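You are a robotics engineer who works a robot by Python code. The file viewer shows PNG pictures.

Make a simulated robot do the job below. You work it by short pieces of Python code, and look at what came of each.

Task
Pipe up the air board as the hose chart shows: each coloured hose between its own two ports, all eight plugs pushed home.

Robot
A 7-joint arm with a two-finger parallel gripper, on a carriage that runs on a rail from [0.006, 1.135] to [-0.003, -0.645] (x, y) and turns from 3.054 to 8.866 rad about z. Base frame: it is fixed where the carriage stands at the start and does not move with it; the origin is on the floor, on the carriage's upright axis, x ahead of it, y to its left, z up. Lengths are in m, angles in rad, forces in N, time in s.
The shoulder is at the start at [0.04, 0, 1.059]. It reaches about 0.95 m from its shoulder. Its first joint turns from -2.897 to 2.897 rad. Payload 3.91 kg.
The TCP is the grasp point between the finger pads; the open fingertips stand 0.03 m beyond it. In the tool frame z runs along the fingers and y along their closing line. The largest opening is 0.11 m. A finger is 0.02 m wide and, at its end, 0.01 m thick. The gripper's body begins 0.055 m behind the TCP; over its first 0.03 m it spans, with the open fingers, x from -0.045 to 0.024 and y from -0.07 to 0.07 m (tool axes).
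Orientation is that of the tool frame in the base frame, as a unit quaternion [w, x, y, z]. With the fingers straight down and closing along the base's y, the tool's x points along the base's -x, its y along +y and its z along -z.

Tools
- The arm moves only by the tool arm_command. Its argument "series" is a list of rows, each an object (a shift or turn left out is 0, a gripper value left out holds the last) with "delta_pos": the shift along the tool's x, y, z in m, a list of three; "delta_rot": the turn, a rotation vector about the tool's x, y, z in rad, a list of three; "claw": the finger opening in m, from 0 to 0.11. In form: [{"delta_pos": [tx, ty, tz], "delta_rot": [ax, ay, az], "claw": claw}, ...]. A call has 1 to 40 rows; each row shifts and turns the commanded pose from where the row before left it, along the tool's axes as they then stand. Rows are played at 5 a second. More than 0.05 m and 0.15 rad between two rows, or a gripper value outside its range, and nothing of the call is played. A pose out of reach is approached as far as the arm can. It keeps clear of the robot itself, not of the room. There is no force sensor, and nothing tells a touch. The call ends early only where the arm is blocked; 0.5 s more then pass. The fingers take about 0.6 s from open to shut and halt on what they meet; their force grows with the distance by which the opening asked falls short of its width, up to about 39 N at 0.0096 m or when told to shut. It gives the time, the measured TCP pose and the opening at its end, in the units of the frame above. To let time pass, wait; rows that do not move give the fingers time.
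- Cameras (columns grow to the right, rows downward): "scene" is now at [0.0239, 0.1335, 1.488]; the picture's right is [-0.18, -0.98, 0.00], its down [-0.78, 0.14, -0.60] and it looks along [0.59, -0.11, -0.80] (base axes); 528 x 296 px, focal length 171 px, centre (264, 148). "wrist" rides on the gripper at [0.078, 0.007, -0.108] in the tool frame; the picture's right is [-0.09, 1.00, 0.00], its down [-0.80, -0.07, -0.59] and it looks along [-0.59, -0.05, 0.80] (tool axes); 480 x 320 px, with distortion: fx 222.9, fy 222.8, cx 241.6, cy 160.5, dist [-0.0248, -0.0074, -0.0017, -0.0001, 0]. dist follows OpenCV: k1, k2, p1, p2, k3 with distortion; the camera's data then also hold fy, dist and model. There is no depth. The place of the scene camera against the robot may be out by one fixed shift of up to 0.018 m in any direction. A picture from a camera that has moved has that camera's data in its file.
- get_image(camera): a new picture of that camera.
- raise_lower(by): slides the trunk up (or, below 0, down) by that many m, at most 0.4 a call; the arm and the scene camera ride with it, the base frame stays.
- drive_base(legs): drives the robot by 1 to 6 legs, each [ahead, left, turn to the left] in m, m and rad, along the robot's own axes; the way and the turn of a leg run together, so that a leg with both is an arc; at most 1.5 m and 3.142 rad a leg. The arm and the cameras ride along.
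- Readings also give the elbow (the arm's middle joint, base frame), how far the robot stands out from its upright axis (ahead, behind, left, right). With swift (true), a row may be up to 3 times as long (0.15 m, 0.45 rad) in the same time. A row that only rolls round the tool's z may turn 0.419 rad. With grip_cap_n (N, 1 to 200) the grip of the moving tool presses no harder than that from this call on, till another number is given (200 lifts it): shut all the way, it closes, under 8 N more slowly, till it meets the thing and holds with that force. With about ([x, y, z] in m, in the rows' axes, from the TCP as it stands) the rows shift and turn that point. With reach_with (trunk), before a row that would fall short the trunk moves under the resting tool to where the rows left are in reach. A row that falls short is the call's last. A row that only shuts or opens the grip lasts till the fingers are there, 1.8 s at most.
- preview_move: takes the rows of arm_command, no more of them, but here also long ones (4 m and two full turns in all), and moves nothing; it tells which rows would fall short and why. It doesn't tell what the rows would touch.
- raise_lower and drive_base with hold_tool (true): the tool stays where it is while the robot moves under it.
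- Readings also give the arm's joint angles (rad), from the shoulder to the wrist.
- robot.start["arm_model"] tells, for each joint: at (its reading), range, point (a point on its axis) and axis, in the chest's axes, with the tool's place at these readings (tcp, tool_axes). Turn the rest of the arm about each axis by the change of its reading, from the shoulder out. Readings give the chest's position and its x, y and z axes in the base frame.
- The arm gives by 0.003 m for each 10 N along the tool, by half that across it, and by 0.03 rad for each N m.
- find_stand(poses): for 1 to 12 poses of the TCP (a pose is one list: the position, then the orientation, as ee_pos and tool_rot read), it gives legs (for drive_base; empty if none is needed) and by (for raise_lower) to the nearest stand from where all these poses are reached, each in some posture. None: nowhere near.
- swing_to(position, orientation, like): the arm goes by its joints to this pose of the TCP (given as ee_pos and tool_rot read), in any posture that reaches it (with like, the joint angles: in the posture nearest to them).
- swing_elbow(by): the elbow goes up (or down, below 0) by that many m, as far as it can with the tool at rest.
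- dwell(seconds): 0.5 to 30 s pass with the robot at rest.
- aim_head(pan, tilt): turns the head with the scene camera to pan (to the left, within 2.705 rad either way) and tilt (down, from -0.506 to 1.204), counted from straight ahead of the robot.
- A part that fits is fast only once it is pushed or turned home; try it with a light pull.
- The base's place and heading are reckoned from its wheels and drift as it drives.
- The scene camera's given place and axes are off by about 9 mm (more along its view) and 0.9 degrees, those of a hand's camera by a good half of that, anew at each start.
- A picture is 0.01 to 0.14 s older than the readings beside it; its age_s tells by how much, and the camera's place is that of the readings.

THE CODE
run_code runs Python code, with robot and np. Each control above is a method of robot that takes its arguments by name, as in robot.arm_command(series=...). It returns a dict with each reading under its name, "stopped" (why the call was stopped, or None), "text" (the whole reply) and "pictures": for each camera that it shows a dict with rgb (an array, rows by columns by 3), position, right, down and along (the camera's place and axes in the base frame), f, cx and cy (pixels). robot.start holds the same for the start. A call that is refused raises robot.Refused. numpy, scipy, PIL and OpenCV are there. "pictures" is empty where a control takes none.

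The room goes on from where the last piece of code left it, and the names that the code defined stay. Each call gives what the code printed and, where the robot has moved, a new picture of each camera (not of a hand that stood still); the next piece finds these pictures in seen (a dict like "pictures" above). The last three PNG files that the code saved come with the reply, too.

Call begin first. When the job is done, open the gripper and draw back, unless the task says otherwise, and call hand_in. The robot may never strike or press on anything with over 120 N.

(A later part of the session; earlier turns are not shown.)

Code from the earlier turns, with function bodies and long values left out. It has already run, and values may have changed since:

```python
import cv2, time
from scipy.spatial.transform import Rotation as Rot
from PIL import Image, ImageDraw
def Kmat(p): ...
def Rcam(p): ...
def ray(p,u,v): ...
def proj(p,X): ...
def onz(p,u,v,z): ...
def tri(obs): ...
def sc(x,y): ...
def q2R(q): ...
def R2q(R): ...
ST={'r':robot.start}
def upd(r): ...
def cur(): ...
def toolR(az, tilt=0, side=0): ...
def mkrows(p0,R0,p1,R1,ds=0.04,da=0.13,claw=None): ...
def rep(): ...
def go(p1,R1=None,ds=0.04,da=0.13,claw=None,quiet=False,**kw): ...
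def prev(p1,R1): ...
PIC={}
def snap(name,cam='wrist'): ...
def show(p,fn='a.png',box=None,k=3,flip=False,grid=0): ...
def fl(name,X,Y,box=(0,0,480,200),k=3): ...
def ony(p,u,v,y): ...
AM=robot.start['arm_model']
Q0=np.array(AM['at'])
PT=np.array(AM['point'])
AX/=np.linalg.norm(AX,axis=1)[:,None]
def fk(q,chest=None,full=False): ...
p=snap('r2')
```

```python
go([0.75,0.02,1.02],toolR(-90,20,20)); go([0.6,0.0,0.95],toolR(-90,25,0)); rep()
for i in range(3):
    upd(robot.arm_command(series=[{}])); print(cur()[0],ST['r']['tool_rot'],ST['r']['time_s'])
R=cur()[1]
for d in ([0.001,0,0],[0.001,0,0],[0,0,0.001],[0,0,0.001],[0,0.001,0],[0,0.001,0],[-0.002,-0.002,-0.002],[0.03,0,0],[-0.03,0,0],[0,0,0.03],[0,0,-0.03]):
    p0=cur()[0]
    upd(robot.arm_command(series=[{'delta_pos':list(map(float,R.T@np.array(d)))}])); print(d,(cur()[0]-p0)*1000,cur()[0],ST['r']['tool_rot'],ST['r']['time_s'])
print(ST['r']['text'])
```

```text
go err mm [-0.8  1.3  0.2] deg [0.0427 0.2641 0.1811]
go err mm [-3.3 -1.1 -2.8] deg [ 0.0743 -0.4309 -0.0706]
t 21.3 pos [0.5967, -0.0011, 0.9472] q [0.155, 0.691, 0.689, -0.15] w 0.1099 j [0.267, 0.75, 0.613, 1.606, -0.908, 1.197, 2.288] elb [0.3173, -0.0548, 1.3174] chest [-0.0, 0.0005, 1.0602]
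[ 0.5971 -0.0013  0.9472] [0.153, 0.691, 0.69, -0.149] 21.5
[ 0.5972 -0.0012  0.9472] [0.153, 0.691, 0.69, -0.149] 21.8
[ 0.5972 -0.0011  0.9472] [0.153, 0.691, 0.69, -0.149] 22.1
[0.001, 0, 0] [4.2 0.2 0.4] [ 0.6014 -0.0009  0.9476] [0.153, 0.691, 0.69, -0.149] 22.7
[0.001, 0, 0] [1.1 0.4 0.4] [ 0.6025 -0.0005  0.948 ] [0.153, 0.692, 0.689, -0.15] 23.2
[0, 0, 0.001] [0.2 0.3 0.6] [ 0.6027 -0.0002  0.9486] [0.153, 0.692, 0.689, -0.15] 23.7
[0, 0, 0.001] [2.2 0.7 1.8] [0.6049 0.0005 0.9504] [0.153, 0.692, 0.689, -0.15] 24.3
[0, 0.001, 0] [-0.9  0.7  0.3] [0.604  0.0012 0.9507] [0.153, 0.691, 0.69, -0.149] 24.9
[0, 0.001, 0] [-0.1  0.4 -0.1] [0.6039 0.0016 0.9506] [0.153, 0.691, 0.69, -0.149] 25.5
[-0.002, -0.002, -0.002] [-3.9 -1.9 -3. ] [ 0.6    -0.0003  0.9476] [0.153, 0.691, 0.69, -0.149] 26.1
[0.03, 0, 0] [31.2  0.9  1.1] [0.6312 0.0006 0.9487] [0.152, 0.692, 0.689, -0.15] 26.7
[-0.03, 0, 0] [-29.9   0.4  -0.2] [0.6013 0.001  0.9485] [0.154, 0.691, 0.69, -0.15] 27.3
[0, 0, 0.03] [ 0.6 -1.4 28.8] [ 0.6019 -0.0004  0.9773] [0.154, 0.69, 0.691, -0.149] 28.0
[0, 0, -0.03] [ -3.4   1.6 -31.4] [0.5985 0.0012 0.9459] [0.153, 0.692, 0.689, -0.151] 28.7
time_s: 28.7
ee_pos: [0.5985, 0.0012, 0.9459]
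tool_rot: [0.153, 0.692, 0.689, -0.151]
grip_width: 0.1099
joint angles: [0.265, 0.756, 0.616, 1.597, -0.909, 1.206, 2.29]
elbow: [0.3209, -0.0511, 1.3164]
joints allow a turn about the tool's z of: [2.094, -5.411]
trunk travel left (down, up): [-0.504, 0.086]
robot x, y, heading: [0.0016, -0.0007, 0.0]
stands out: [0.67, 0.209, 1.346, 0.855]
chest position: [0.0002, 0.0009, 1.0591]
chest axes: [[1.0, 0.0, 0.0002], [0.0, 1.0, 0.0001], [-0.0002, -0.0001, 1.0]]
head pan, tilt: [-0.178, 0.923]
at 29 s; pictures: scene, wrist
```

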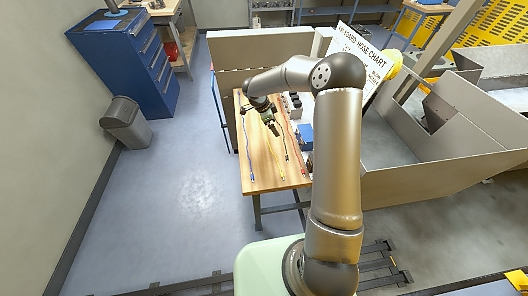

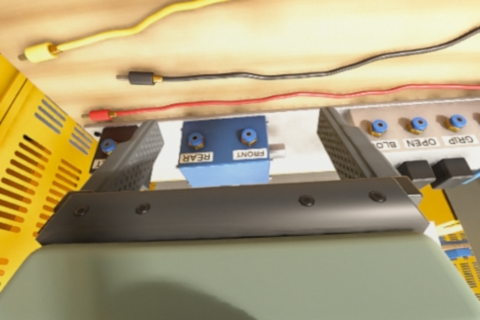

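```python
R=cur()[1]
def st(): 
    r=ST['r']; return (cur()[0]*1000).round(1), np.array(r['chest position'])*1000, (fk(r['joint angles'])[0]*1000).round(1), r['time_s']
upd(robot.dwell(seconds=1)); print(st())
for d in ([0.03,0,0],[-0.03,0,0],[0.001,0,0],[0.001,0,0],[0.001,0,0],[0,0,0.001],[0,0,0.001],[0,0,0.001],[0,-0.001,0],[0,-0.001,0],[0,-0.001,0]):
    upd(robot.arm_command(series=[{'delta_pos':list(map(float,R.T@np.array(d)))}])); print(d,st())
    for i in range(2):
        upd(robot.dwell(seconds=0.7)); print('      ',st())
```

```text
(array([598.8,   1.5, 946.3]), array([   0.4,    1. , 1059. ]), array([600.4,   2.3, 947.4]), 29.7)
[0.03, 0, 0] (array([631.2,  -0.2, 948.1]), array([   0. ,    1.1, 1059.1]), array([632. ,   1.3, 947.2]), 30.3)
       (array([631.3,  -0.4, 947.7]), array([   0.4,    1. , 1059.1]), array([632. ,   1.2, 947.7]), 31.0)
       (array([631.2,  -0.4, 947.8]), array([   0.4,    1. , 1059.1]), array([632. ,   1.2, 947.7]), 31.7)
[-0.03, 0, 0] (array([602. ,  -2.4, 948.9]), array([   0.6,    1. , 1059. ]), array([601.7,  -0.8, 948.8]), 32.3)
       (array([602.1,  -2.3, 949.3]), array([   0.3,    1. , 1059.1]), array([601.9,  -0.7, 949.1]), 33.0)
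       (array([602.1,  -2.3, 949.3]), array([   0.4,    1. , 1059.1]), array([602. ,  -0.7, 949.1]), 33.7)
[0.001, 0, 0] (array([601.5,  -3.1, 949.1]), array([   0.4,    1. , 1059.1]), array([602.5,  -0.9, 948.8]), 34.1)
       (array([601.3,  -3.1, 949. ]), array([   0.3,    1. , 1059.1]), array([602.4,  -0.9, 948.8]), 34.8)
       (array([601.3,  -3.1, 949.1]), array([   0.4,    1. , 1059.1]), array([602.5,  -0.9, 948.8]), 35.5)
[0.001, 0, 0] (array([604.1,  -1.7, 948.5]), array([   0.5,    1.1, 1059.1]), array([604. ,  -0.1, 948.3]), 35.9)
       (array([603.9,  -1.8, 948.3]), array([   0.3,    1. , 1059.1]), array([603.8,  -0.2, 948.3]), 36.6)
       (array([603.9,  -1.8, 948.4]), array([   0.4,    1. , 1059.1]), array([603.9,  -0.2, 948.3]), 37.3)
[0.001, 0, 0] (array([603.3,   0.1, 948.1]), array([   0.4,    1. , 1059.1]), array([604.1,   2. , 948. ]), 38.0)
       (array([603.1,  -0.3, 948.5]), array([   0.3,    1. , 1059.1]), array([603.8,   0.9, 948.3]), 38.7)
       (array([603.1,  -0.3, 948.5]), array([   0.4,    1. , 1059.1]), array([603.9,   0.9, 948.3]), 39.4)
[0, 0, 0.001] (array([602.8,  -0.9, 949. ]), array([   0.3,    1. , 1059.1]), array([603.9,   1. , 949.6]), 39.8)
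       (array([602.8,  -1. , 949. ]), array([   0.4,    1. , 1059.1]), array([604. ,   1. , 949.6]), 40.5)
       (array([602.8,  -1. , 949. ]), array([   0.4,    1. , 1059.1]), array([604. ,   1. , 949.6]), 41.2)
[0, 0, 0.001] (array([604.9,  -1.1, 949.4]), array([   0.4,    1. , 1059.1]), array([604.7,   0.4, 950.8]), 41.7)
       (array([604.8,  -1. , 949.2]), array([   0.4,    1. , 1059.1]), array([604.5,   0.5, 949.7]), 42.4)
       (array([604.8,  -1. , 949.2]), array([   0.4,    1. , 1059.1]), array([604.5,   0.5, 949.7]), 43.1)
[0, 0, 0.001] (array([604.5,  -0.3, 951.5]), array([   0.3,    1. , 1059.1]), array([605.3,   0.3, 951.4]), 43.5)
       (array([604.5,  -0.3, 951.5]), array([   0.4,    1. , 1059.1]), array([605.4,   0.3, 951.4]), 44.2)
       (array([604.5,  -0.3, 951.5]), array([   0.4,    1. , 1059.1]), array([605.4,   0.3, 951.4]), 44.9)
[0, -0.001, 0] (array([604.6,  -0.2, 952.9]), array([   0.3,    1. , 1059.1]), array([604.9,   0.3, 952.4]), 45.4)
       (array([604.7,  -0.2, 952.9]), array([   0.4,    1. , 1059.1]), array([605. ,   0.3, 952.4]), 46.1)
       (array([604.7,  -0.2, 952.9]), array([   0.4,    1. , 1059.1]), array([605. ,   0.3, 952.4]), 46.8)
[0, -0.001, 0] (array([603.3,  -1.5, 952.4]), array([   0.4,    1. , 1059.1]), array([604.8,  -0.5, 952.9]), 47.3)
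       (array([603.3,  -1.7, 952.5]), array([   0.4,    1. , 1059.1]), array([604.8,  -0.5, 952.9]), 48.0)
       (array([603.3,  -1.7, 952.5]), array([   0.4,    1. , 1059.1]), array([604.8,  -0.5, 952.9]), 48.7)
[0, -0.001, 0] (array([604.9,  -2.3, 952.5]), array([   0.3,    0.9, 1059.1]), array([604.4,  -1.4, 952.2]), 49.2)
       (array([604.9,  -2.3, 952.5]), array([   0.4,    1. , 1059.1]), array([604.5,  -1.3, 952.2]), 49.9)
       (array([604.9,  -2.3, 952.5]), array([   0.4,    1. , 1059.1]), array([604.5,  -1.3, 952.2]), 50.6)
at 51 s; pictures: scene, wrist
```

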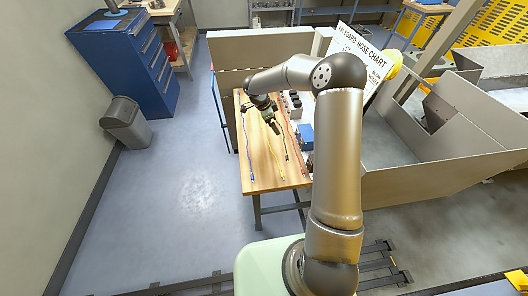

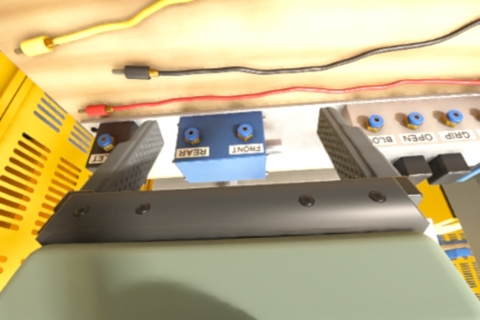

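```python
def snap(name,cam='wrist',settle=0.5):
    if settle: upd(robot.dwell(seconds=settle))
    r=robot.get_image(camera=cam); p=dict(r['pictures'][cam])
    p['tcp'],p['R']=cur(); p['q']=list(ST['r']['joint angles']); p['chest']=list(ST['r']['chest position']); p['w']=ST['r']['grip_width']; PIC[name]=p; return p
go([0.58,-0.07,0.90],toolR(-90,40)); 
go([0.58,-0.085,0.865],toolR(-90,40),ds=0.02); rep()
p=snap('c1'); show(p,'a.png',box=(140,80,340,200),k=7,flip=True)
go([0.49,-0.08,0.88],toolR(-90,10)); 
go([0.485,-0.085,0.85],toolR(-90,0),ds=0.02); rep()
p=snap('c2'); show(p,'b.png',box=(140,40,340,160),k=7,flip=True)
```

```text
go err mm [-3.9 -2.4 -0.6] deg [ 0.0546  0.1453 -0.3116]
go err mm [ 2.4 -0.5  1.2] deg [-0.4577  0.1593  0.2007]
t 52.4 pos [0.5824, -0.0855, 0.8662] q [0.244, 0.662, 0.665, -0.245] w 0.1099 j [0.22, 0.867, 0.428, 1.696, -1.194, 1.166, 2.471] elb [0.3521, -0.054, 1.2752] chest [0.0005, 0.0002, 1.0589]
go err mm [ 2.1 -0.2  1.8] deg [ 0.1834 -0.0737  0.0878]
go err mm [-2.   0.7 -2. ] deg [ 0.081   0.081  -0.1621]
t 55.4 pos [0.483, -0.0843, 0.848] q [-0.001, 0.708, 0.706, 0.0] w 0.1099 j [0.78, 0.744, 0.735, 2.044, -0.815, 0.672, 2.075] elb [0.2554, -0.1794, 1.3199] chest [0.0004, -0.0006, 1.0604]
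at 56 s; pictures: scene, wrist, a.png, b.png
```

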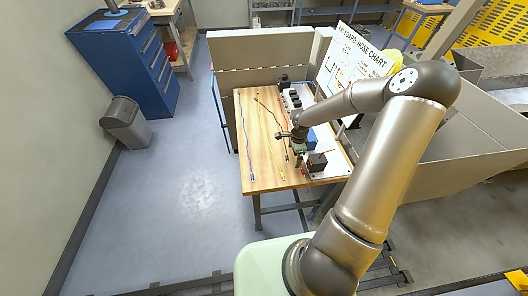

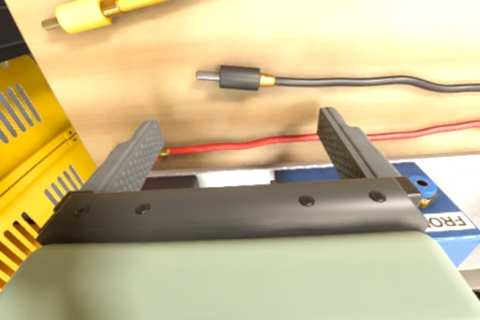

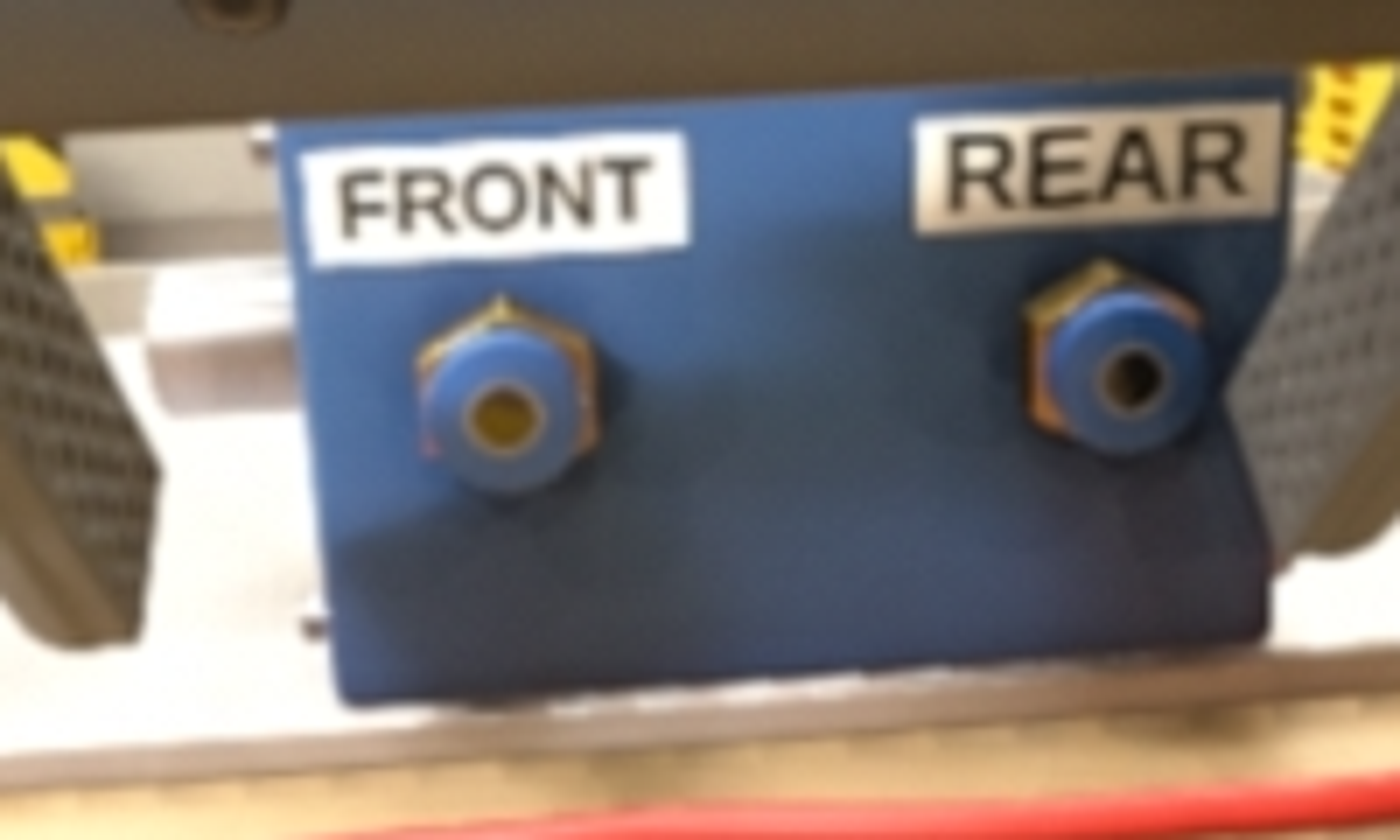

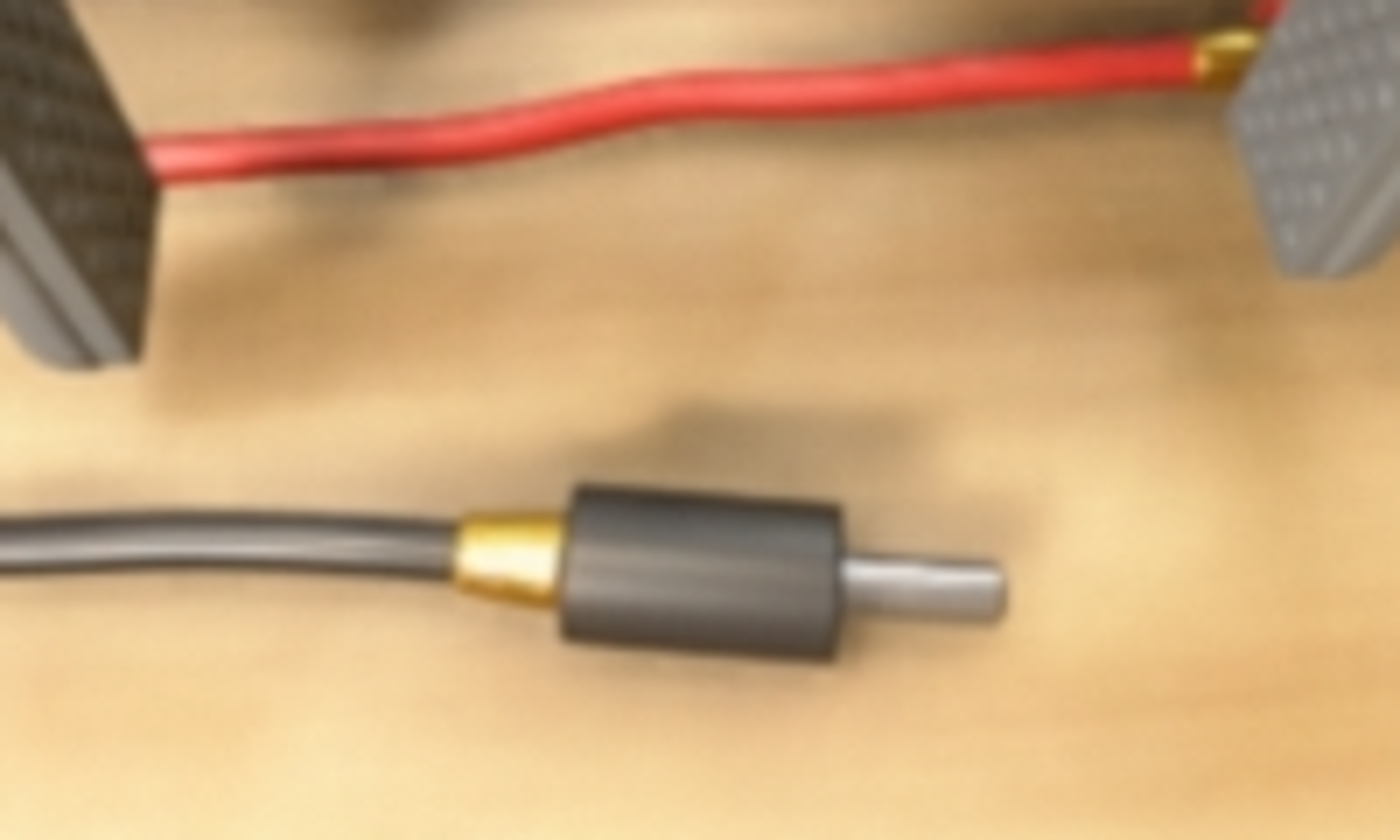

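```python
def meas():
    p,R=cur(); pf,Rf=fk(ST['r']['joint angles'])
    rv=Rot.from_matrix(R@Rf.T).as_rotvec()
    return 0.7*pf+0.3*p, Rot.from_rotvec(0.3*rv).as_matrix()@Rf
def orth(R):
    u,_,vt=np.linalg.svd(R); return u@vt
CMD={}
def resync():
    p,R=meas(); CMD['p']=p; CMD['R']=orth(R)
def play(rows,**kw):
    for i in range(0,len(rows),40):
        r=upd(robot.arm_command(series=rows[i:i+40],**kw))
        if r.get('stopped'): print(r['text']); resync(); return False
    return True
def go(p1,R1=None,ds=0.04,da=0.13,claw=None,quiet=False,blend=0.25,**kw):
    p0,R0=CMD['p'],CMD['R']; p1=np.array(p1,float)
    if R1 is None: R1=R0
    ok=play(mkrows(p0,R0,p1,R1,ds,da,claw),**kw)
    p,R=meas(); e=p-p1; rv=Rot.from_matrix(R@R1.T).as_rotvec()
    if ok:
        CMD['p']=p1+blend*e; CMD['R']=orth(Rot.from_rotvec(blend*rv).as_matrix()@R1)
    if not quiet or np.linalg.norm(e)>0.004: print('go err mm',(e*1000).round(1),'deg',np.degrees(rv).round(2))
    return ok
resync()
go([0.485,-0.04,0.92],toolR(-90,15))
poses=[([0.47,-0.04,0.88],(-90,35,0)),([0.50,-0.03,0.90],(-120,30,0)),([0.50,-0.02,0.90],(-65,30,0)),([0.58,-0.04,0.90],(-90,25,25)),([0.58,-0.03,0.90],(-90,30,-20)),
       ([0.60,0.05,0.93],(-90,45,0)),([0.66,-0.02,0.90],(-60,35,10)),([0.72,-0.03,0.89],(-110,30,20)),([0.78,-0.04,0.89],(-90,30,30)),([0.84,-0.04,0.91],(-90,25,45)),([0.82,0.03,0.93],(-75,35,35)),([0.88,-0.03,0.93],(-80,15,55))]
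for i,(P,a) in enumerate(poses):
    if not go(P,toolR(*a)): break
    snap('k%d'%i); print(i,ST['r']['elbow'],ST['r']['joint angles'])
def sheet(names,fn,cols=3,k=1,box=(0,0,480,200)):
    w,h=(box[2]-box[0])*k,(box[3]-box[1])*k
    im=Image.new('RGB',(w*cols,h*((len(names)+cols-1)//cols)))
    for i,n in enumerate(names):
        t=Image.fromarray(PIC[n]['rgb']).crop(box).resize((w,h),Image.BICUBIC).rotate(180); ImageDraw.Draw(t).text((2,2),n,fill=(255,0,255)); im.paste(t,(w*(i%cols),h*(i//cols)))
    im.save(fn)
sheet(['k%d'%i for i in range(12) if 'k%d'%i in PIC],'a.png')
```

```text
go err mm [ 1.2 -0.3  0.6] deg [ 0.04 -0.14  0.22]
go err mm [ 0.7  2.3 -2.2] deg [-0.13  0.01  0.14]
0 [0.2991, -0.048, 1.3367] [0.258, 0.672, 0.531, 2.087, -1.155, 1.054, 2.683]
go err mm [-0.7  0.5 -3. ] deg [ 0.16 -0.   -0.08]
1 [0.3125, -0.0656, 1.3184] [0.295, 0.737, 0.543, 1.82, -0.801, 1.215, 2.789]
go err mm [-0.1 -0.4 -0.4] deg [-0.15  0.21  0.33]
2 [0.2669, -0.0584, 1.3597] [0.339, 0.59, 0.609, 2.136, -1.286, 0.873, 2.36]
go err mm [-1.5  0.3 -1.8] deg [-0.19  0.16 -0.13]
3 [0.2939, -0.0606, 1.3411] [0.307, 0.656, 0.506, 2.002, -1.494, 0.759, 2.99]
go err mm [ 0.9  1.4 -1.6] deg [0.15 0.08 0.01]
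4 [0.3639, -0.058, 1.2535] [0.244, 0.948, 0.586, 1.443, -0.892, 1.489, 2.096]
go err mm [-0.2  0.7 -0.1] deg [-0.28 -0.21 -0.17]
5 [0.3538, 0.0185, 1.2763] [-0.007, 0.881, 0.508, 1.501, -1.091, 1.475, 2.492]
go err mm [ 1.6  0.6 -2.3] deg [-0.02  0.03  0.18]
6 [0.3339, -0.062, 1.2961] [0.279, 0.813, 0.56, 1.717, -1.454, 0.855, 2.283]
go err mm [0.3 0.1 0.1] deg [-0.09 -0.06 -0.32]
7 [0.3911, -0.0216, 1.2118] [0.117, 1.073, 0.487, 1.143, -1.14, 1.258, 2.69]
go err mm [ 1.1 -0.4  2. ] deg [ 0.07 -0.21  0.27]
8 [0.3851, -0.0382, 1.2113] [0.154, 1.061, 0.463, 1.197, -1.377, 0.923, 2.618]
go err mm [ 1.1  0.6 -0.4] deg [0.15 0.3  0.09]
9 [0.3924, -0.0302, 1.2009] [0.127, 1.101, 0.396, 1.091, -1.52, 0.71, 2.803]
go err mm [ 0.4  0.3 -1.7] deg [0.09 0.07 0.32]
10 [0.3883, 0.0027, 1.2123] [0.045, 1.059, 0.442, 1.117, -1.454, 0.846, 2.541]
go err mm [-0.5 -0.7 -0. ] deg [ 0.16 -0.13 -0.14]
11 [0.3898, -0.0595, 1.1984] [0.216, 1.098, 0.419, 1.098, -1.773, 0.309, 2.927]
at 80 s; pictures: scene, wrist, a.png
```

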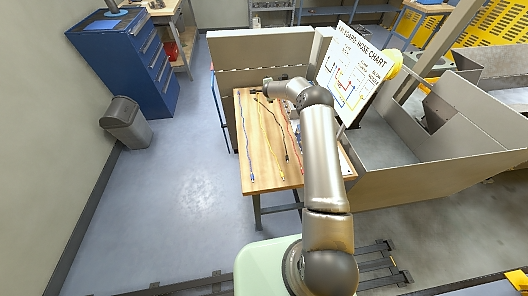

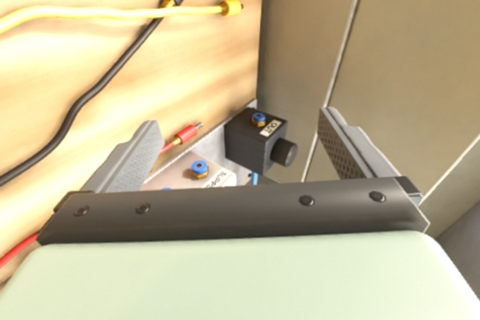

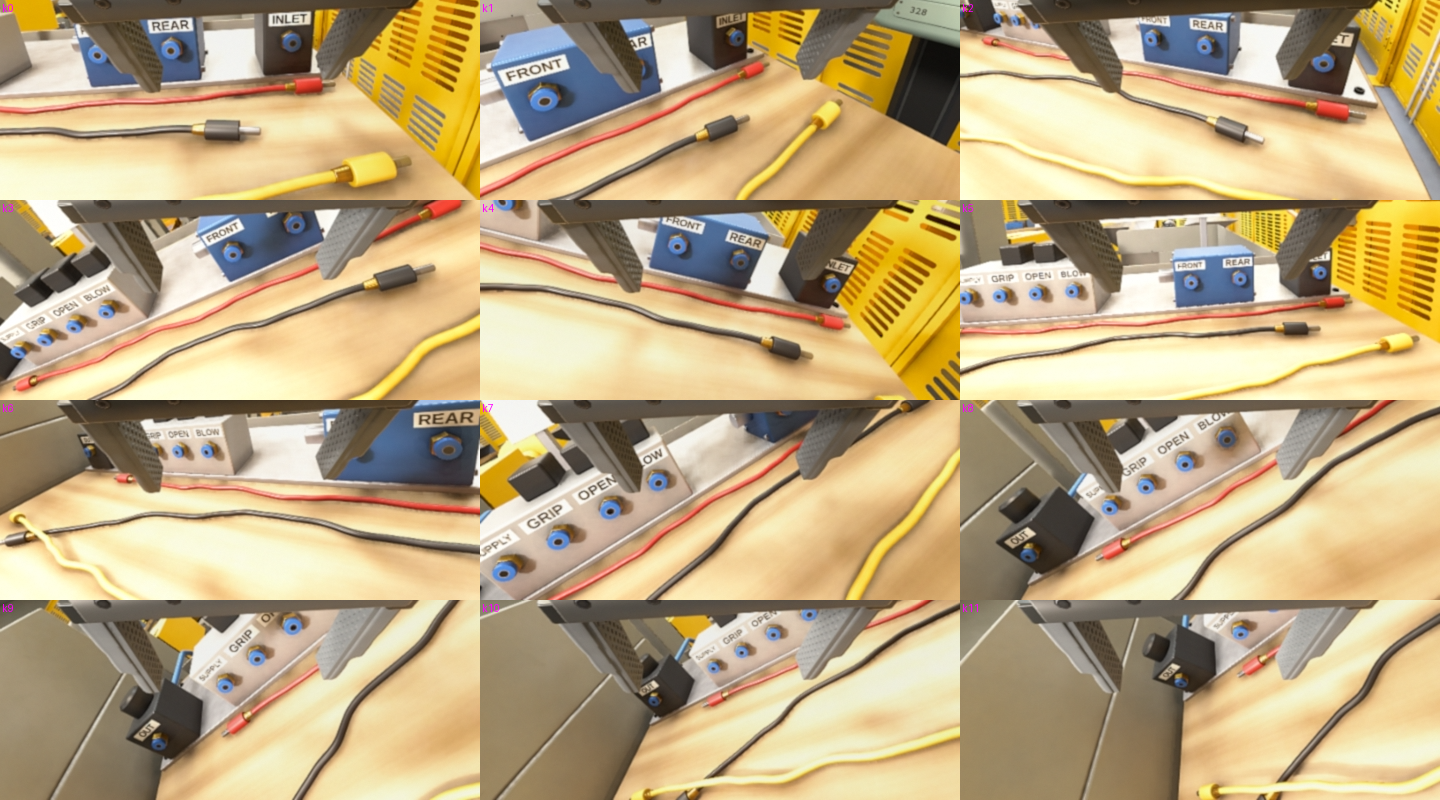

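```python
from scipy import ndimage as ndi
from scipy.optimize import least_squares
PORT={'INLET':[0.411,-0.121,0.845],'REAR':[0.534,-0.121,0.845],'FRONT':[0.604,-0.121,0.845],'BLOW':[0.768,-0.121,0.845],'OPEN':[0.818,-0.121,0.845],'GRIP':[0.868,-0.121,0.845],'SUPPLY':[0.919,-0.121,0.845],'OUT':[1.05,-0.119,0.847]}
PORT={k:np.array(v) for k,v in PORT.items()}
def rectify(p,C,e1,e2,half=0.016,res=0.00025):
    g=np.arange(-half,half+res/2,res); A,B=np.meshgrid(g,g)
    X=np.array(C)+A.reshape(-1,1)*np.array(e1)+B.reshape(-1,1)*np.array(e2)
    uv=proj(p,X).reshape(len(g),len(g),2).astype(np.float32)
    return cv2.remap(p['rgb'].astype(np.float32),uv[...,0],uv[...,1],cv2.INTER_CUBIC),g
def infront(p,X): 
    Xc=(np.array(X)-p['position'])@Rcam(p); return Xc[2]>0.03 and abs(Xc[0]/Xc[2])<1.3 and abs(Xc[1]/Xc[2])<0.9
def findport(p,C,search=0.008):
    if not infront(p,C): return None
    uv=proj(p,C)[0]
    if not(6<uv[0]<474 and 6<uv[1]<190): return None
    res=0.00025; e1=np.array([-1.,0,0]); e2=np.array([0,0,-1.])
    im,g=rectify(p,C,e1,e2,search+0.007,res)
    b=(im[...,2]-im[...,0])
    t=np.arange(-26,27)*res; rr=np.hypot(*np.meshgrid(t,t))
    T=1/(1+np.exp(-(rr-0.004)/0.0006)); M=(rr<=0.0063).astype(np.float32)
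    T=(T-(T*M).sum()/M.sum())*M; T/=np.sqrt((T**2).sum())
    num=cv2.matchTemplate(b,T.astype(np.float32),cv2.TM_CCORR)
    m1=cv2.matchTemplate(b,M,cv2.TM_CCORR);m2=cv2.matchTemplate(b*b,M,cv2.TM_CCORR)
    ncc=num/np.sqrt(np.maximum(m2-m1**2/M.sum(),1))
    sc_=num*np.clip(ncc,0,1)**2
    i,j=np.unravel_index(np.argmax(sc_),sc_.shape)
    if i in(0,sc_.shape[0]-1) or j in (0,sc_.shape[1]-1): return None
    def sub(a,b_,c): return 0.5*(a-c)/(a-2*b_+c)
    di=sub(sc_[i-1,j],sc_[i,j],sc_[i+1,j]);dj=sub(sc_[i,j-1],sc_[i,j],sc_[i,j+1])
    X=C+e1*(g[26+j]+dj*res)+e2*(g[26+i]+di*res)
    return dict(uv=proj(p,X)[0],X=X,ncc=float(ncc[i,j]),amp=float(num[i,j]),im=im,ij=(i+26+di,j+26+dj))
names=['b1','b2','r1','r2','c1','c2']+['k%d'%i for i in range(12)]
OBS=[];tiles=[]
for n in names:
    for k,C in PORT.items():
        d=findport(PIC[n],C)
        if d and d['ncc']>0.75:
            OBS.append((n,k,d['uv'],d['ncc']))
            t=Image.fromarray(np.clip(d['im'],0,255).astype(np.uint8)); dr=ImageDraw.Draw(t); i,j=d['ij']; dr.ellipse([j-15,i-15,j+15,i+15],outline=(255,0,0)); dr.text((0,0),'%s %s %.2f'%(n,k,d['ncc']),fill=(0,255,0)); tiles.append(t)
def tile(tiles,fn,cols=10):
    w,h=tiles[0].size; im=Image.new('RGB',(w*cols,h*((len(tiles)+cols-1)//cols)))
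    for i,t in enumerate(tiles): im.paste(t,(w*(i%cols),h*(i//cols)))
    im.save(fn)
tile(tiles,'a.png'); print(len(OBS))
```

```text
60
at 80 s; pictures: a.png
```

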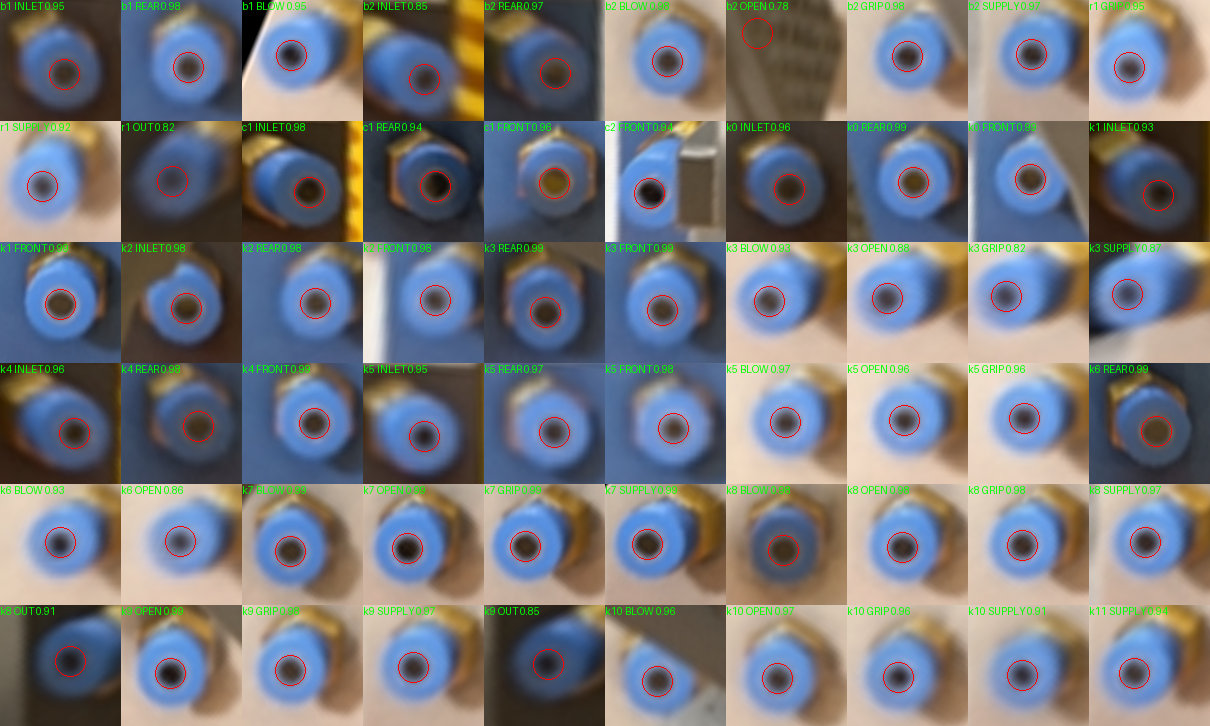

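```python
OBS=[o for o in OBS if not(o[0]=='b2' and o[1]=='OPEN')]
# nominal mount
tc=np.mean([PIC[n]['R'].T@(PIC[n]['position']-PIC[n]['tcp']) for n in names],0)
Rc0=orth(np.mean([PIC[n]['R'].T@Rcam(PIC[n]) for n in names],0)); print(tc,Rc0)
print('spread',np.std([PIC[n]['R'].T@(PIC[n]['position']-PIC[n]['tcp']) for n in names],0))
def toolpose(p):
    R=orth(Rcam(p)@Rc0.T); t=p['tcp']
    if 'q' in p:
        pf,Rf=fk(p['q'],p['chest']); Rf=orth(Rf); rv=Rot.from_matrix(R@Rf.T).as_rotvec()
        return 0.7*pf+0.3*t, Rot.from_rotvec(0.3*rv).as_matrix()@Rf
    return t,R
for n in names:
    p=PIC[n]
    if 'q' in p:
        pf,Rf=fk(p['q'],p['chest']); print(n,((p['tcp']-pf)*1000).round(1),np.degrees(Rot.from_matrix(orth(Rcam(p)@Rc0.T)@orth(Rf).T).as_rotvec()).round(2))
KW=Kmat(PIC['k0']);DW=np.array(PIC['k0']['dist'])
def pcam(X,pos,R,K=None):
    Xc=(np.atleast_2d(X)-pos)@R; x=Xc[:,0]/Xc[:,2];y=Xc[:,1]/Xc[:,2];r2=x*x+y*y
    k=1+DW[0]*r2+DW[1]*r2*r2
    xd=x*k+2*DW[2]*x*y+DW[3]*(r2+2*x*x); yd=y*k+DW[2]*(r2+2*y*y)+2*DW[3]*x*y
    K=KW if K is None else K
    return np.c_[K[0,0]*xd+K[0,2],K[1,1]*yd+K[1,2]]
def bundle(OBS,freeK=False):
    ns=sorted({o[0] for o in OBS}); ks=list(PORT); TP={n:toolpose(PIC[n]) for n in ns}
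    def unpack(x): return x[:3],x[3:6],x[6:9],x[9:9+24].reshape(8,3),x[33:].reshape(-1,6)
    def res(x):
        dt,dr,dk,P,D=unpack(x); Rc=Rc0@Rot.from_rotvec(dr).as_matrix(); out=[]
        K=KW.copy(); K[0,0]+=dk[0];K[1,1]+=dk[0];K[0,2]+=dk[1];K[1,2]+=dk[2]
        cams={}
        for i,n in enumerate(ns):
            t,R=TP[n]; R=Rot.from_rotvec(D[i,3:]).as_matrix()@R; t=t+D[i,:3]; cams[n]=(t+R@(tc+dt),R@Rc)
            sg=0.0006 if 'q' in PIC[n] else 0.001
            out+=list(D[i,:3]/sg)+list(D[i,3:]/(sg*3))
        for n,k,uv,c in OBS: out+=list((pcam(P[ks.index(k)],*cams[n],K)[0]-uv)/(0.2 if c>0.93 else 0.4))
        out+=list(dt/0.004)+list(dr/0.008)+list(dk/(2. if freeK else 1e-3))
        return np.array(out)
    x0=np.r_[np.zeros(9),np.concatenate([PORT[k] for k in ks]),np.zeros(6*len(ns))]
    r=least_squares(res,x0,x_scale='jac',loss='soft_l1',f_scale=2)
    sd=np.sqrt(np.diag(np.linalg.inv(r.jac.T@r.jac)))
    dt,dr,dk,P,D=unpack(r.x)
    print('cost',r.cost,'n',len(r.fun),'dt',dt*1000,sd[:3]*1000,'dr',np.degrees(dr),np.degrees(sd[3:6]),'dk',dk)
    print('pix rms',np.sqrt(np.mean(r.fun[6*len(ns):-9]**2))*0.2,'pose rms mm',D[:,:3].std(0)*1000,np.degrees(D[:,3:].std(0)))
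    for k,p_,s_ in zip(ks,P,sd[9:33].reshape(8,3)): print(k,p_,(s_*1000).round(1))
    return tc+dt,Rc0@Rot.from_rotvec(dr).as_matrix(),dict(zip(ks,P))
_=bundle(OBS,True)
TC,RC,PORT1=bundle(OBS)
```

```text
[ 0.0774  0.0062 -0.1081] [[-0.0882 -0.8012 -0.5919]
 [ 0.9961 -0.0711 -0.0521]
 [-0.0004 -0.5942  0.8043]]
spread [0.0006 0.001  0.0007]
c1 [-1.6 -1.4  0. ] [-0.07  0.01  0.03]
c2 [ 0.3  0.4 -2.1] [ 0.01  0.   -0.03]
k0 [0.3 0.7 0.2] [-0.18 -0.1  -0.03]
k1 [ 0.  -0.7 -0.6] [-0.05 -0.07 -0.03]
k2 [ 1.  -0.6 -0.1] [-0.07  0.06  0.1 ]
k3 [-0.4  0.9  0.2] [0.06 0.02 0.06]
k4 [-0.7  0.2  2.2] [ 0.12 -0.04  0.08]
k5 [-2.3 -1.2  1.1] [ 0.11  0.06 -0.06]
k6 [-1.   0.5  1. ] [-0.07  0.09  0.08]
k7 [-0.8 -0.5 -0.5] [-0.02  0.12  0.01]
k8 [ 1.9 -0.   1.6] [-0.17  0.01  0.01]
k9 [ 0.2 -1.3  0. ] [ 0.03 -0.09 -0.14]
k10 [-0.2 -0.5  1.7] [ 0.06  0.06 -0.1 ]
k11 [ 0.3 -0.9  1.1] [-0.14  0.01 -0.03]
cost 11.826845312407748 n 229 dt [-3.1887  3.1708 -1.3281] [0.9594 1.2768 1.1708] dr [ 0.0122 -0.4168 -0.6402] [0.2763 0.1352 0.0994] dk [-0.5415 -1.1353 -0.6892]
pix rms 0.0448160035819575 pose rms mm [0.2935 0.377  0.3712] [0.0323 0.0189 0.0201]
INLET [ 0.4138 -0.1193  0.8483] [0.9 1.  1.1]
REAR [ 0.5344 -0.1197  0.8483] [0.8 0.8 0.9]
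FRONT [ 0.6043 -0.1195  0.8484] [0.8 0.8 0.8]
BLOW [ 0.7699 -0.1204  0.8481] [0.8 0.9 1. ]
OPEN [ 0.8198 -0.1202  0.8482] [0.9 1.  1. ]
GRIP [ 0.8698 -0.1204  0.8482] [1.  1.2 1.1]
SUPPLY [ 0.9198 -0.1204  0.8482] [1.3 1.4 1.2]
OUT [ 1.0511 -0.1217  0.8475] [3.3 2.6 1.9]
cost 12.976495161590414 n 229 dt [-3.315   4.5187 -1.8128] [0.8936 0.7199 0.6443] dr [-0.151  -0.3549 -0.6232] [0.1331 0.127  0.0951] dk [-0. -0. -0.]
pix rms 0.04706734601227543 pose rms mm [0.3037 0.3983 0.3648] [0.0321 0.0226 0.0235]
INLET [ 0.4145 -0.1194  0.8486] [0.8 1.  1. ]
REAR [ 0.5348 -0.1198  0.8486] [0.7 0.8 0.8]
FRONT [ 0.6047 -0.1196  0.8487] [0.7 0.8 0.8]
BLOW [ 0.7701 -0.1206  0.8484] [0.8 0.9 0.9]
OPEN [ 0.82   -0.1206  0.8485] [0.8 1.  1. ]
GRIP [ 0.87   -0.1207  0.8485] [1.  1.2 1.1]
SUPPLY [ 0.9199 -0.1209  0.8484] [1.2 1.3 1.2]
OUT [ 1.0508 -0.122   0.8477] [3.3 2.5 1.8]
at 80 s; pictures: none, as the robot has not moved
```

```python
PORT={k:v.copy() for k,v in PORT1.items()}
PORT['OUT']=np.array([1.050,-0.1213,0.8484])
def cal(n):
    p=dict(PIC[n]) if isinstance(n,str) else dict(n)
    t,R=toolpose(p); Rw=R@RC
    p.update(position=t+R@TC,right=Rw[:,0],down=Rw[:,1],along=Rw[:,2],t=t,Rt=R); return p
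def rect2(p,C,e1,e2,h1,h2,res):
    g1=np.arange(-h1,h1+res/2,res);g2=np.arange(-h2,h2+res/2,res); A,B=np.meshgrid(g1,g2)
    X=np.array(C)+A.reshape(-1,1)*np.array(e1)+B.reshape(-1,1)*np.array(e2)
    uv=pcam(X,p['position'],Rcam(p)) if 'dist' in p else proj(p,X)
    uv=uv.reshape(len(g2),len(g1),2).astype(np.float32)
    bad=(((X-p['position'])@Rcam(p))[:,2]<0.01).reshape(len(g2),len(g1))
    Xc=(X-p['position'])@Rcam(p); bad|=(np.hypot(Xc[:,0],Xc[:,1])>1.7*np.abs(Xc[:,2])).reshape(bad.shape); uv[bad]=-10
    return cv2.remap(p['rgb'],uv[...,0],uv[...,1],cv2.INTER_CUBIC)
def topview(p,C,h1=0.04,h2=0.02,res=0.000125,tick=0.01,label=''):
    # x to the right, y up
    im=Image.fromarray(rect2(p,C,[1,0,0],[0,-1,0],h1,h2,res)); d=ImageDraw.Draw(im)
    xs=np.arange(np.ceil((C[0]-h1)/tick),np.floor((C[0]+h1)/tick)+1)*tick; ys=np.arange(np.ceil((C[1]-h2)/tick),np.floor((C[1]+h2)/tick)+1)*tick
    for x in xs:
        u=(x-C[0]+h1)/res; d.text((u-8,0),'%d'%round(x*1000),fill=(255,0,255))
        for y in ys:
            v=(C[1]+h2-y)/res; d.line([(u-2,v),(u+2,v)],fill=(0,160,0)); d.line([(u,v-2),(u,v+2)],fill=(0,160,0))
    for y in ys: d.text((0,(C[1]+h2-y)/res-5),'%d'%round(y*1000),fill=(255,0,255))
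    d.text((30,14),label,fill=(0,0,255)); return im
tile([topview(cal(n),[0.487,-0.052,0.805],label=n) for n in ('c2','k0','k1','k2','k3','k4','k5','top0')],'a.png',2)
```

```text
at 80 s; pictures: a.png
```

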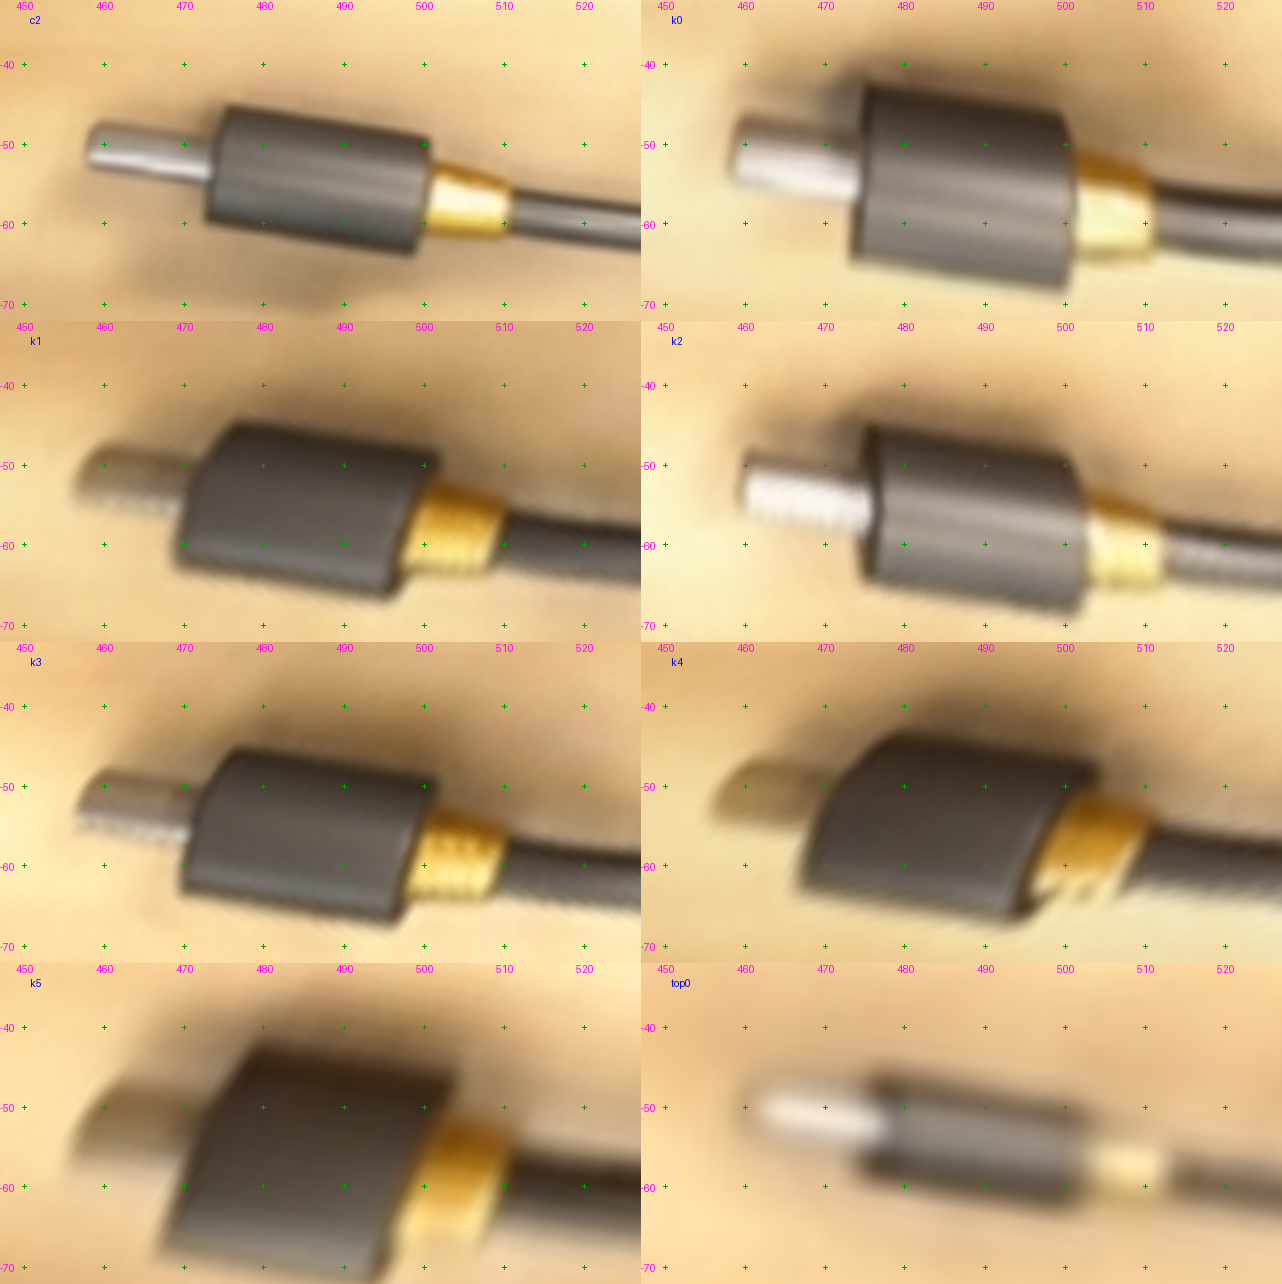

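```python
ZP=0.8057; ZT=ZP-0.007
go([0.75,0.0,0.98],toolR(-90,15,20)); go([0.5,0.0,1.0],toolR(-90,15,0))
try:
    r=upd(robot.drive_base(legs=[[0.05,0,0]])); print(r['text'])
except robot.Refused as e: print('refused',e)
```

```text
go err mm [-0.9 -0.1 -0.5] deg [ 0.1  -0.11 -0.03]
go err mm [ 1.  -0.7  1.6] deg [-0.09 -0.2   0.11]
time_s: 83.8
ee_pos: [0.5019, -0.0006, 1.0014]
tool_rot: [0.094, 0.701, 0.701, -0.091]
grip_width: 0.1099
joint angles: [0.586, 0.487, 0.881, 1.925, -0.721, 1.089, 2.225]
elbow: [0.2216, -0.0854, 1.384]
trunk travel left (down, up): [-0.504, 0.086]
robot x, y, heading: [0.0017, -0.0007, 0.0]
stands out: [0.572, 0.209, 1.346, 0.855]
chest position: [-0.0003, -0.0004, 1.0591]
chest axes: [[1.0, 0.0, 0.0], [0.0, 1.0, 0.0], [0.0, 0.0, 1.0]]
head pan, tilt: [-0.178, 0.923]
cut short: leg 1
at 84 s; pictures: scene, wrist
```

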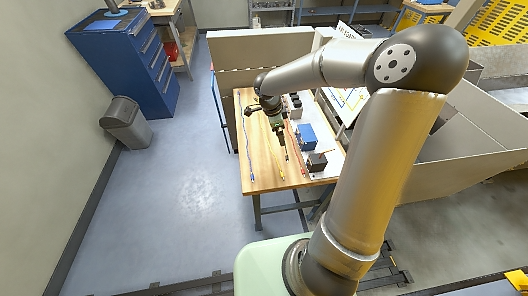

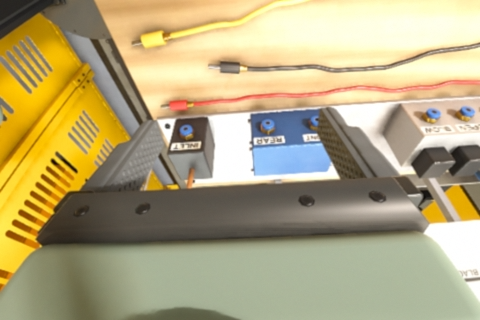

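```python
ims=[]
for pan,tilt in ((1.2,0.7),(2.5,0.6),(-1.4,0.7),(-2.6,0.6)):
    upd(robot.aim_head(pan=pan,tilt=tilt)); ims.append(Image.fromarray(snap('s','scene',0)['rgb']).resize((792,444),Image.BICUBIC))
tile(ims,'a.png',2)
upd(robot.aim_head(pan=-0.65,tilt=0.85))
r=upd(robot.drive_base(legs=[[0,0.25,0]],hold_tool=True)); print(r['text']); resync()
```

```text
time_s: 100.8
ee_pos: [0.5013, -0.0, 1.0023]
tool_rot: [0.094, 0.7, 0.702, -0.091]
grip_width: 0.1099
joint angles: [0.991, 0.539, 0.773, 1.799, -0.759, 0.995, 1.709]
elbow: [0.1836, 0.0806, 1.3698]
trunk travel left (down, up): [-0.504, 0.086]
robot x, y, heading: [0.0031, 0.2505, 0.003]
stands out: [0.57, 0.209, 1.098, 1.104]
chest position: [0.0015, 0.2493, 1.0581]
chest axes: [[1.0, 0.0023, 0.0003], [-0.0023, 1.0, -0.0001], [-0.0003, 0.0001, 1.0]]
head pan, tilt: [-0.649, 0.852]
at 101 s; pictures: scene, wrist, a.png
```

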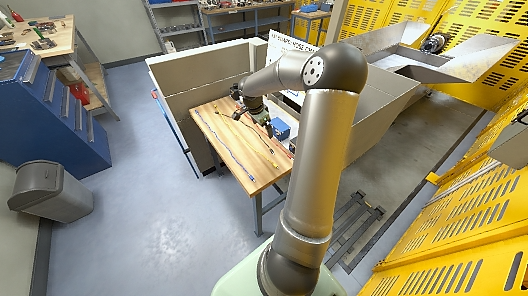

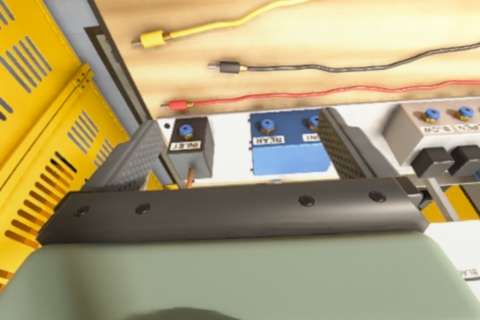

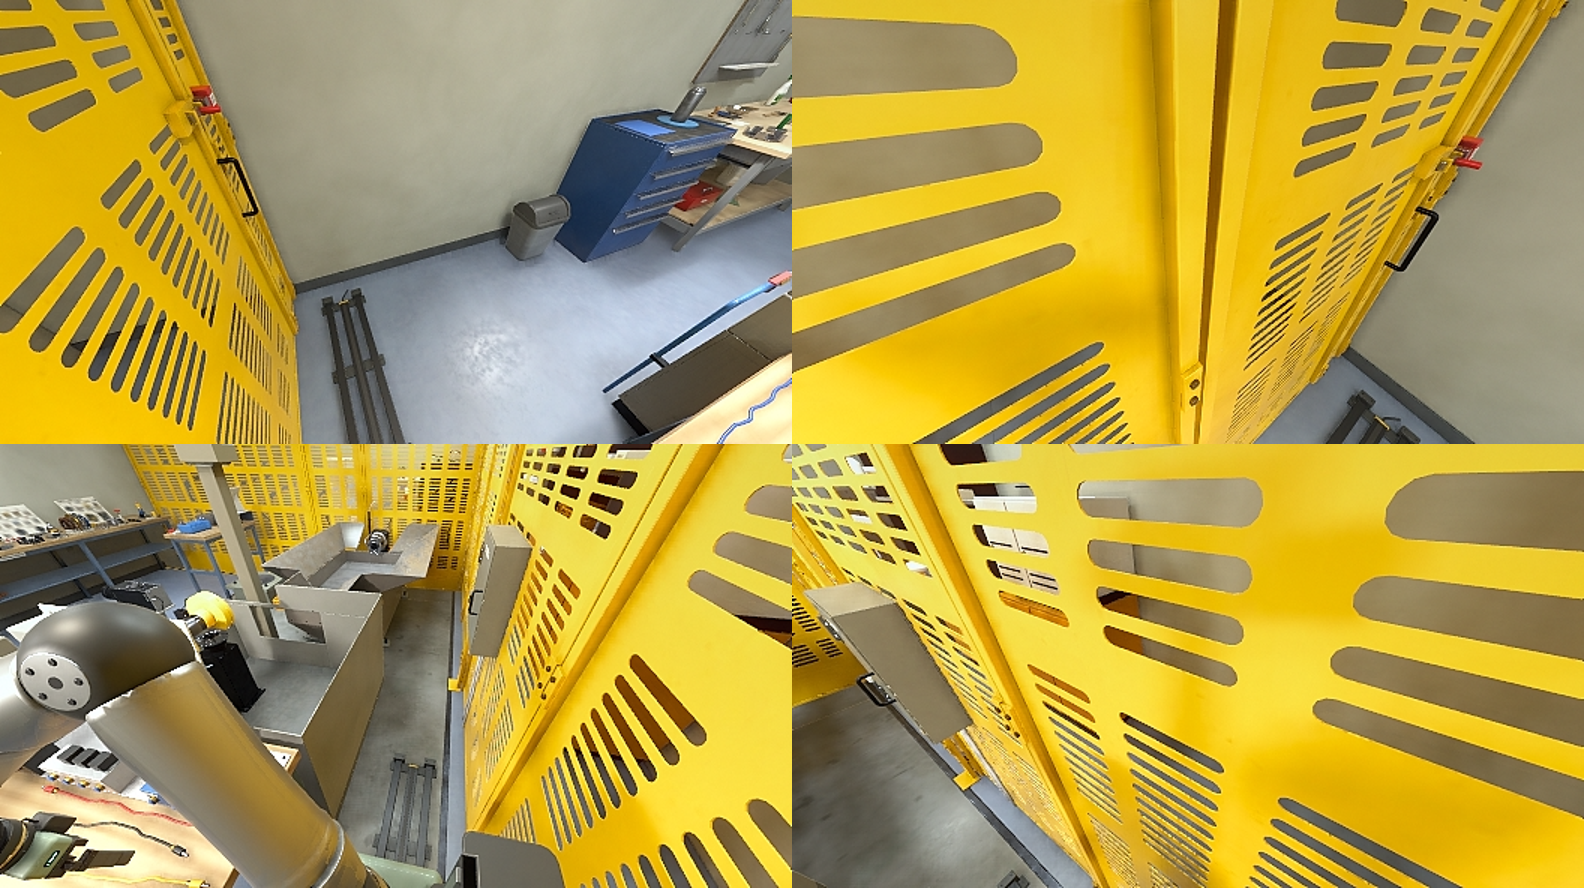

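```python
USED=set()
def detect(p,skip=(),search=0.008,thr=0.85):
    out={}
    for k,C in PORT.items():
        if k in USED or k in skip: continue
        d=findport(p,C,search)
        if d and d['ncc']>thr and d['amp']>150: out[k]=d
    return out
def refit(ns,apply=True):
    obs=[]
    for n in ns:
        p=cal(n)
        for k,d in detect(p).items(): obs.append((n,p,k,d['uv']))
    c=np.array([0.7,-0.12,0.85])
    def tf(x,P): return Rot.from_rotvec([0,0,x[3]]).apply(P-c)+c+x[:3]
    def res(x):
        o=[(pcam(tf(x,PORT[k])-x[4+3*ns.index(n):7+3*ns.index(n)],p['position'],Rcam(p))[0]-uv)/0.15 for n,p,k,uv in obs]
        return np.r_[np.concatenate(o),x[4:]/0.0005,x[:2]/0.005,x[2]/0.001,x[3]/0.005]
    r=least_squares(res,np.zeros(4+3*len(ns)),x_scale='jac',loss='soft_l1',f_scale=2); x=r.x
    print('refit',[(n,k) for n,p,k,uv in obs],'shift mm',(x[:3]*1000).round(1),'yaw deg',np.degrees(x[3]).round(2),'cost',round(r.cost,1))
    if apply:
        for k in PORT: PORT[k]=tf(x,PORT[k])
    return x
go([0.56,0.0,0.93],toolR(-90,35)); snap('l1')
go([0.47,-0.02,0.90],toolR(-90,30)); snap('l2')
refit(['l1','l2'])
go([0.40,-0.005,0.89],toolR(-170,15),claw=0.045); rep()
p=cal(snap('y0')); topview(p,[0.40,-0.01,ZP],0.06,0.04).save('a.png')
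```

```text
go err mm [-0.5  0.3 -1.3] deg [ 0.04  0.17 -0.28]
go err mm [-0.4 -0.4 -1.2] deg [ 0.1  -0.1  -0.11]
refit [('l1', 'REAR'), ('l1', 'FRONT'), ('l1', 'BLOW'), ('l1', 'OPEN'), ('l2', 'INLET'), ('l2', 'REAR')] shift mm [-1.3 -1.1 -0.4] yaw deg -0.17 cost 0.7
go err mm [1.4 0.1 0.7] deg [-0.12 -0.01  0.08]
t 106.4 pos [0.4017, -0.005, 0.8913] q [0.013, 0.988, 0.087, -0.13] w 0.045 j [0.897, 0.616, 0.452, 1.944, -0.534, 0.922, 2.862] elb [0.2102, 0.0678, 1.349] chest [0.0019, 0.2494, 1.0577]
at 107 s; pictures: scene, wrist, a.png
```

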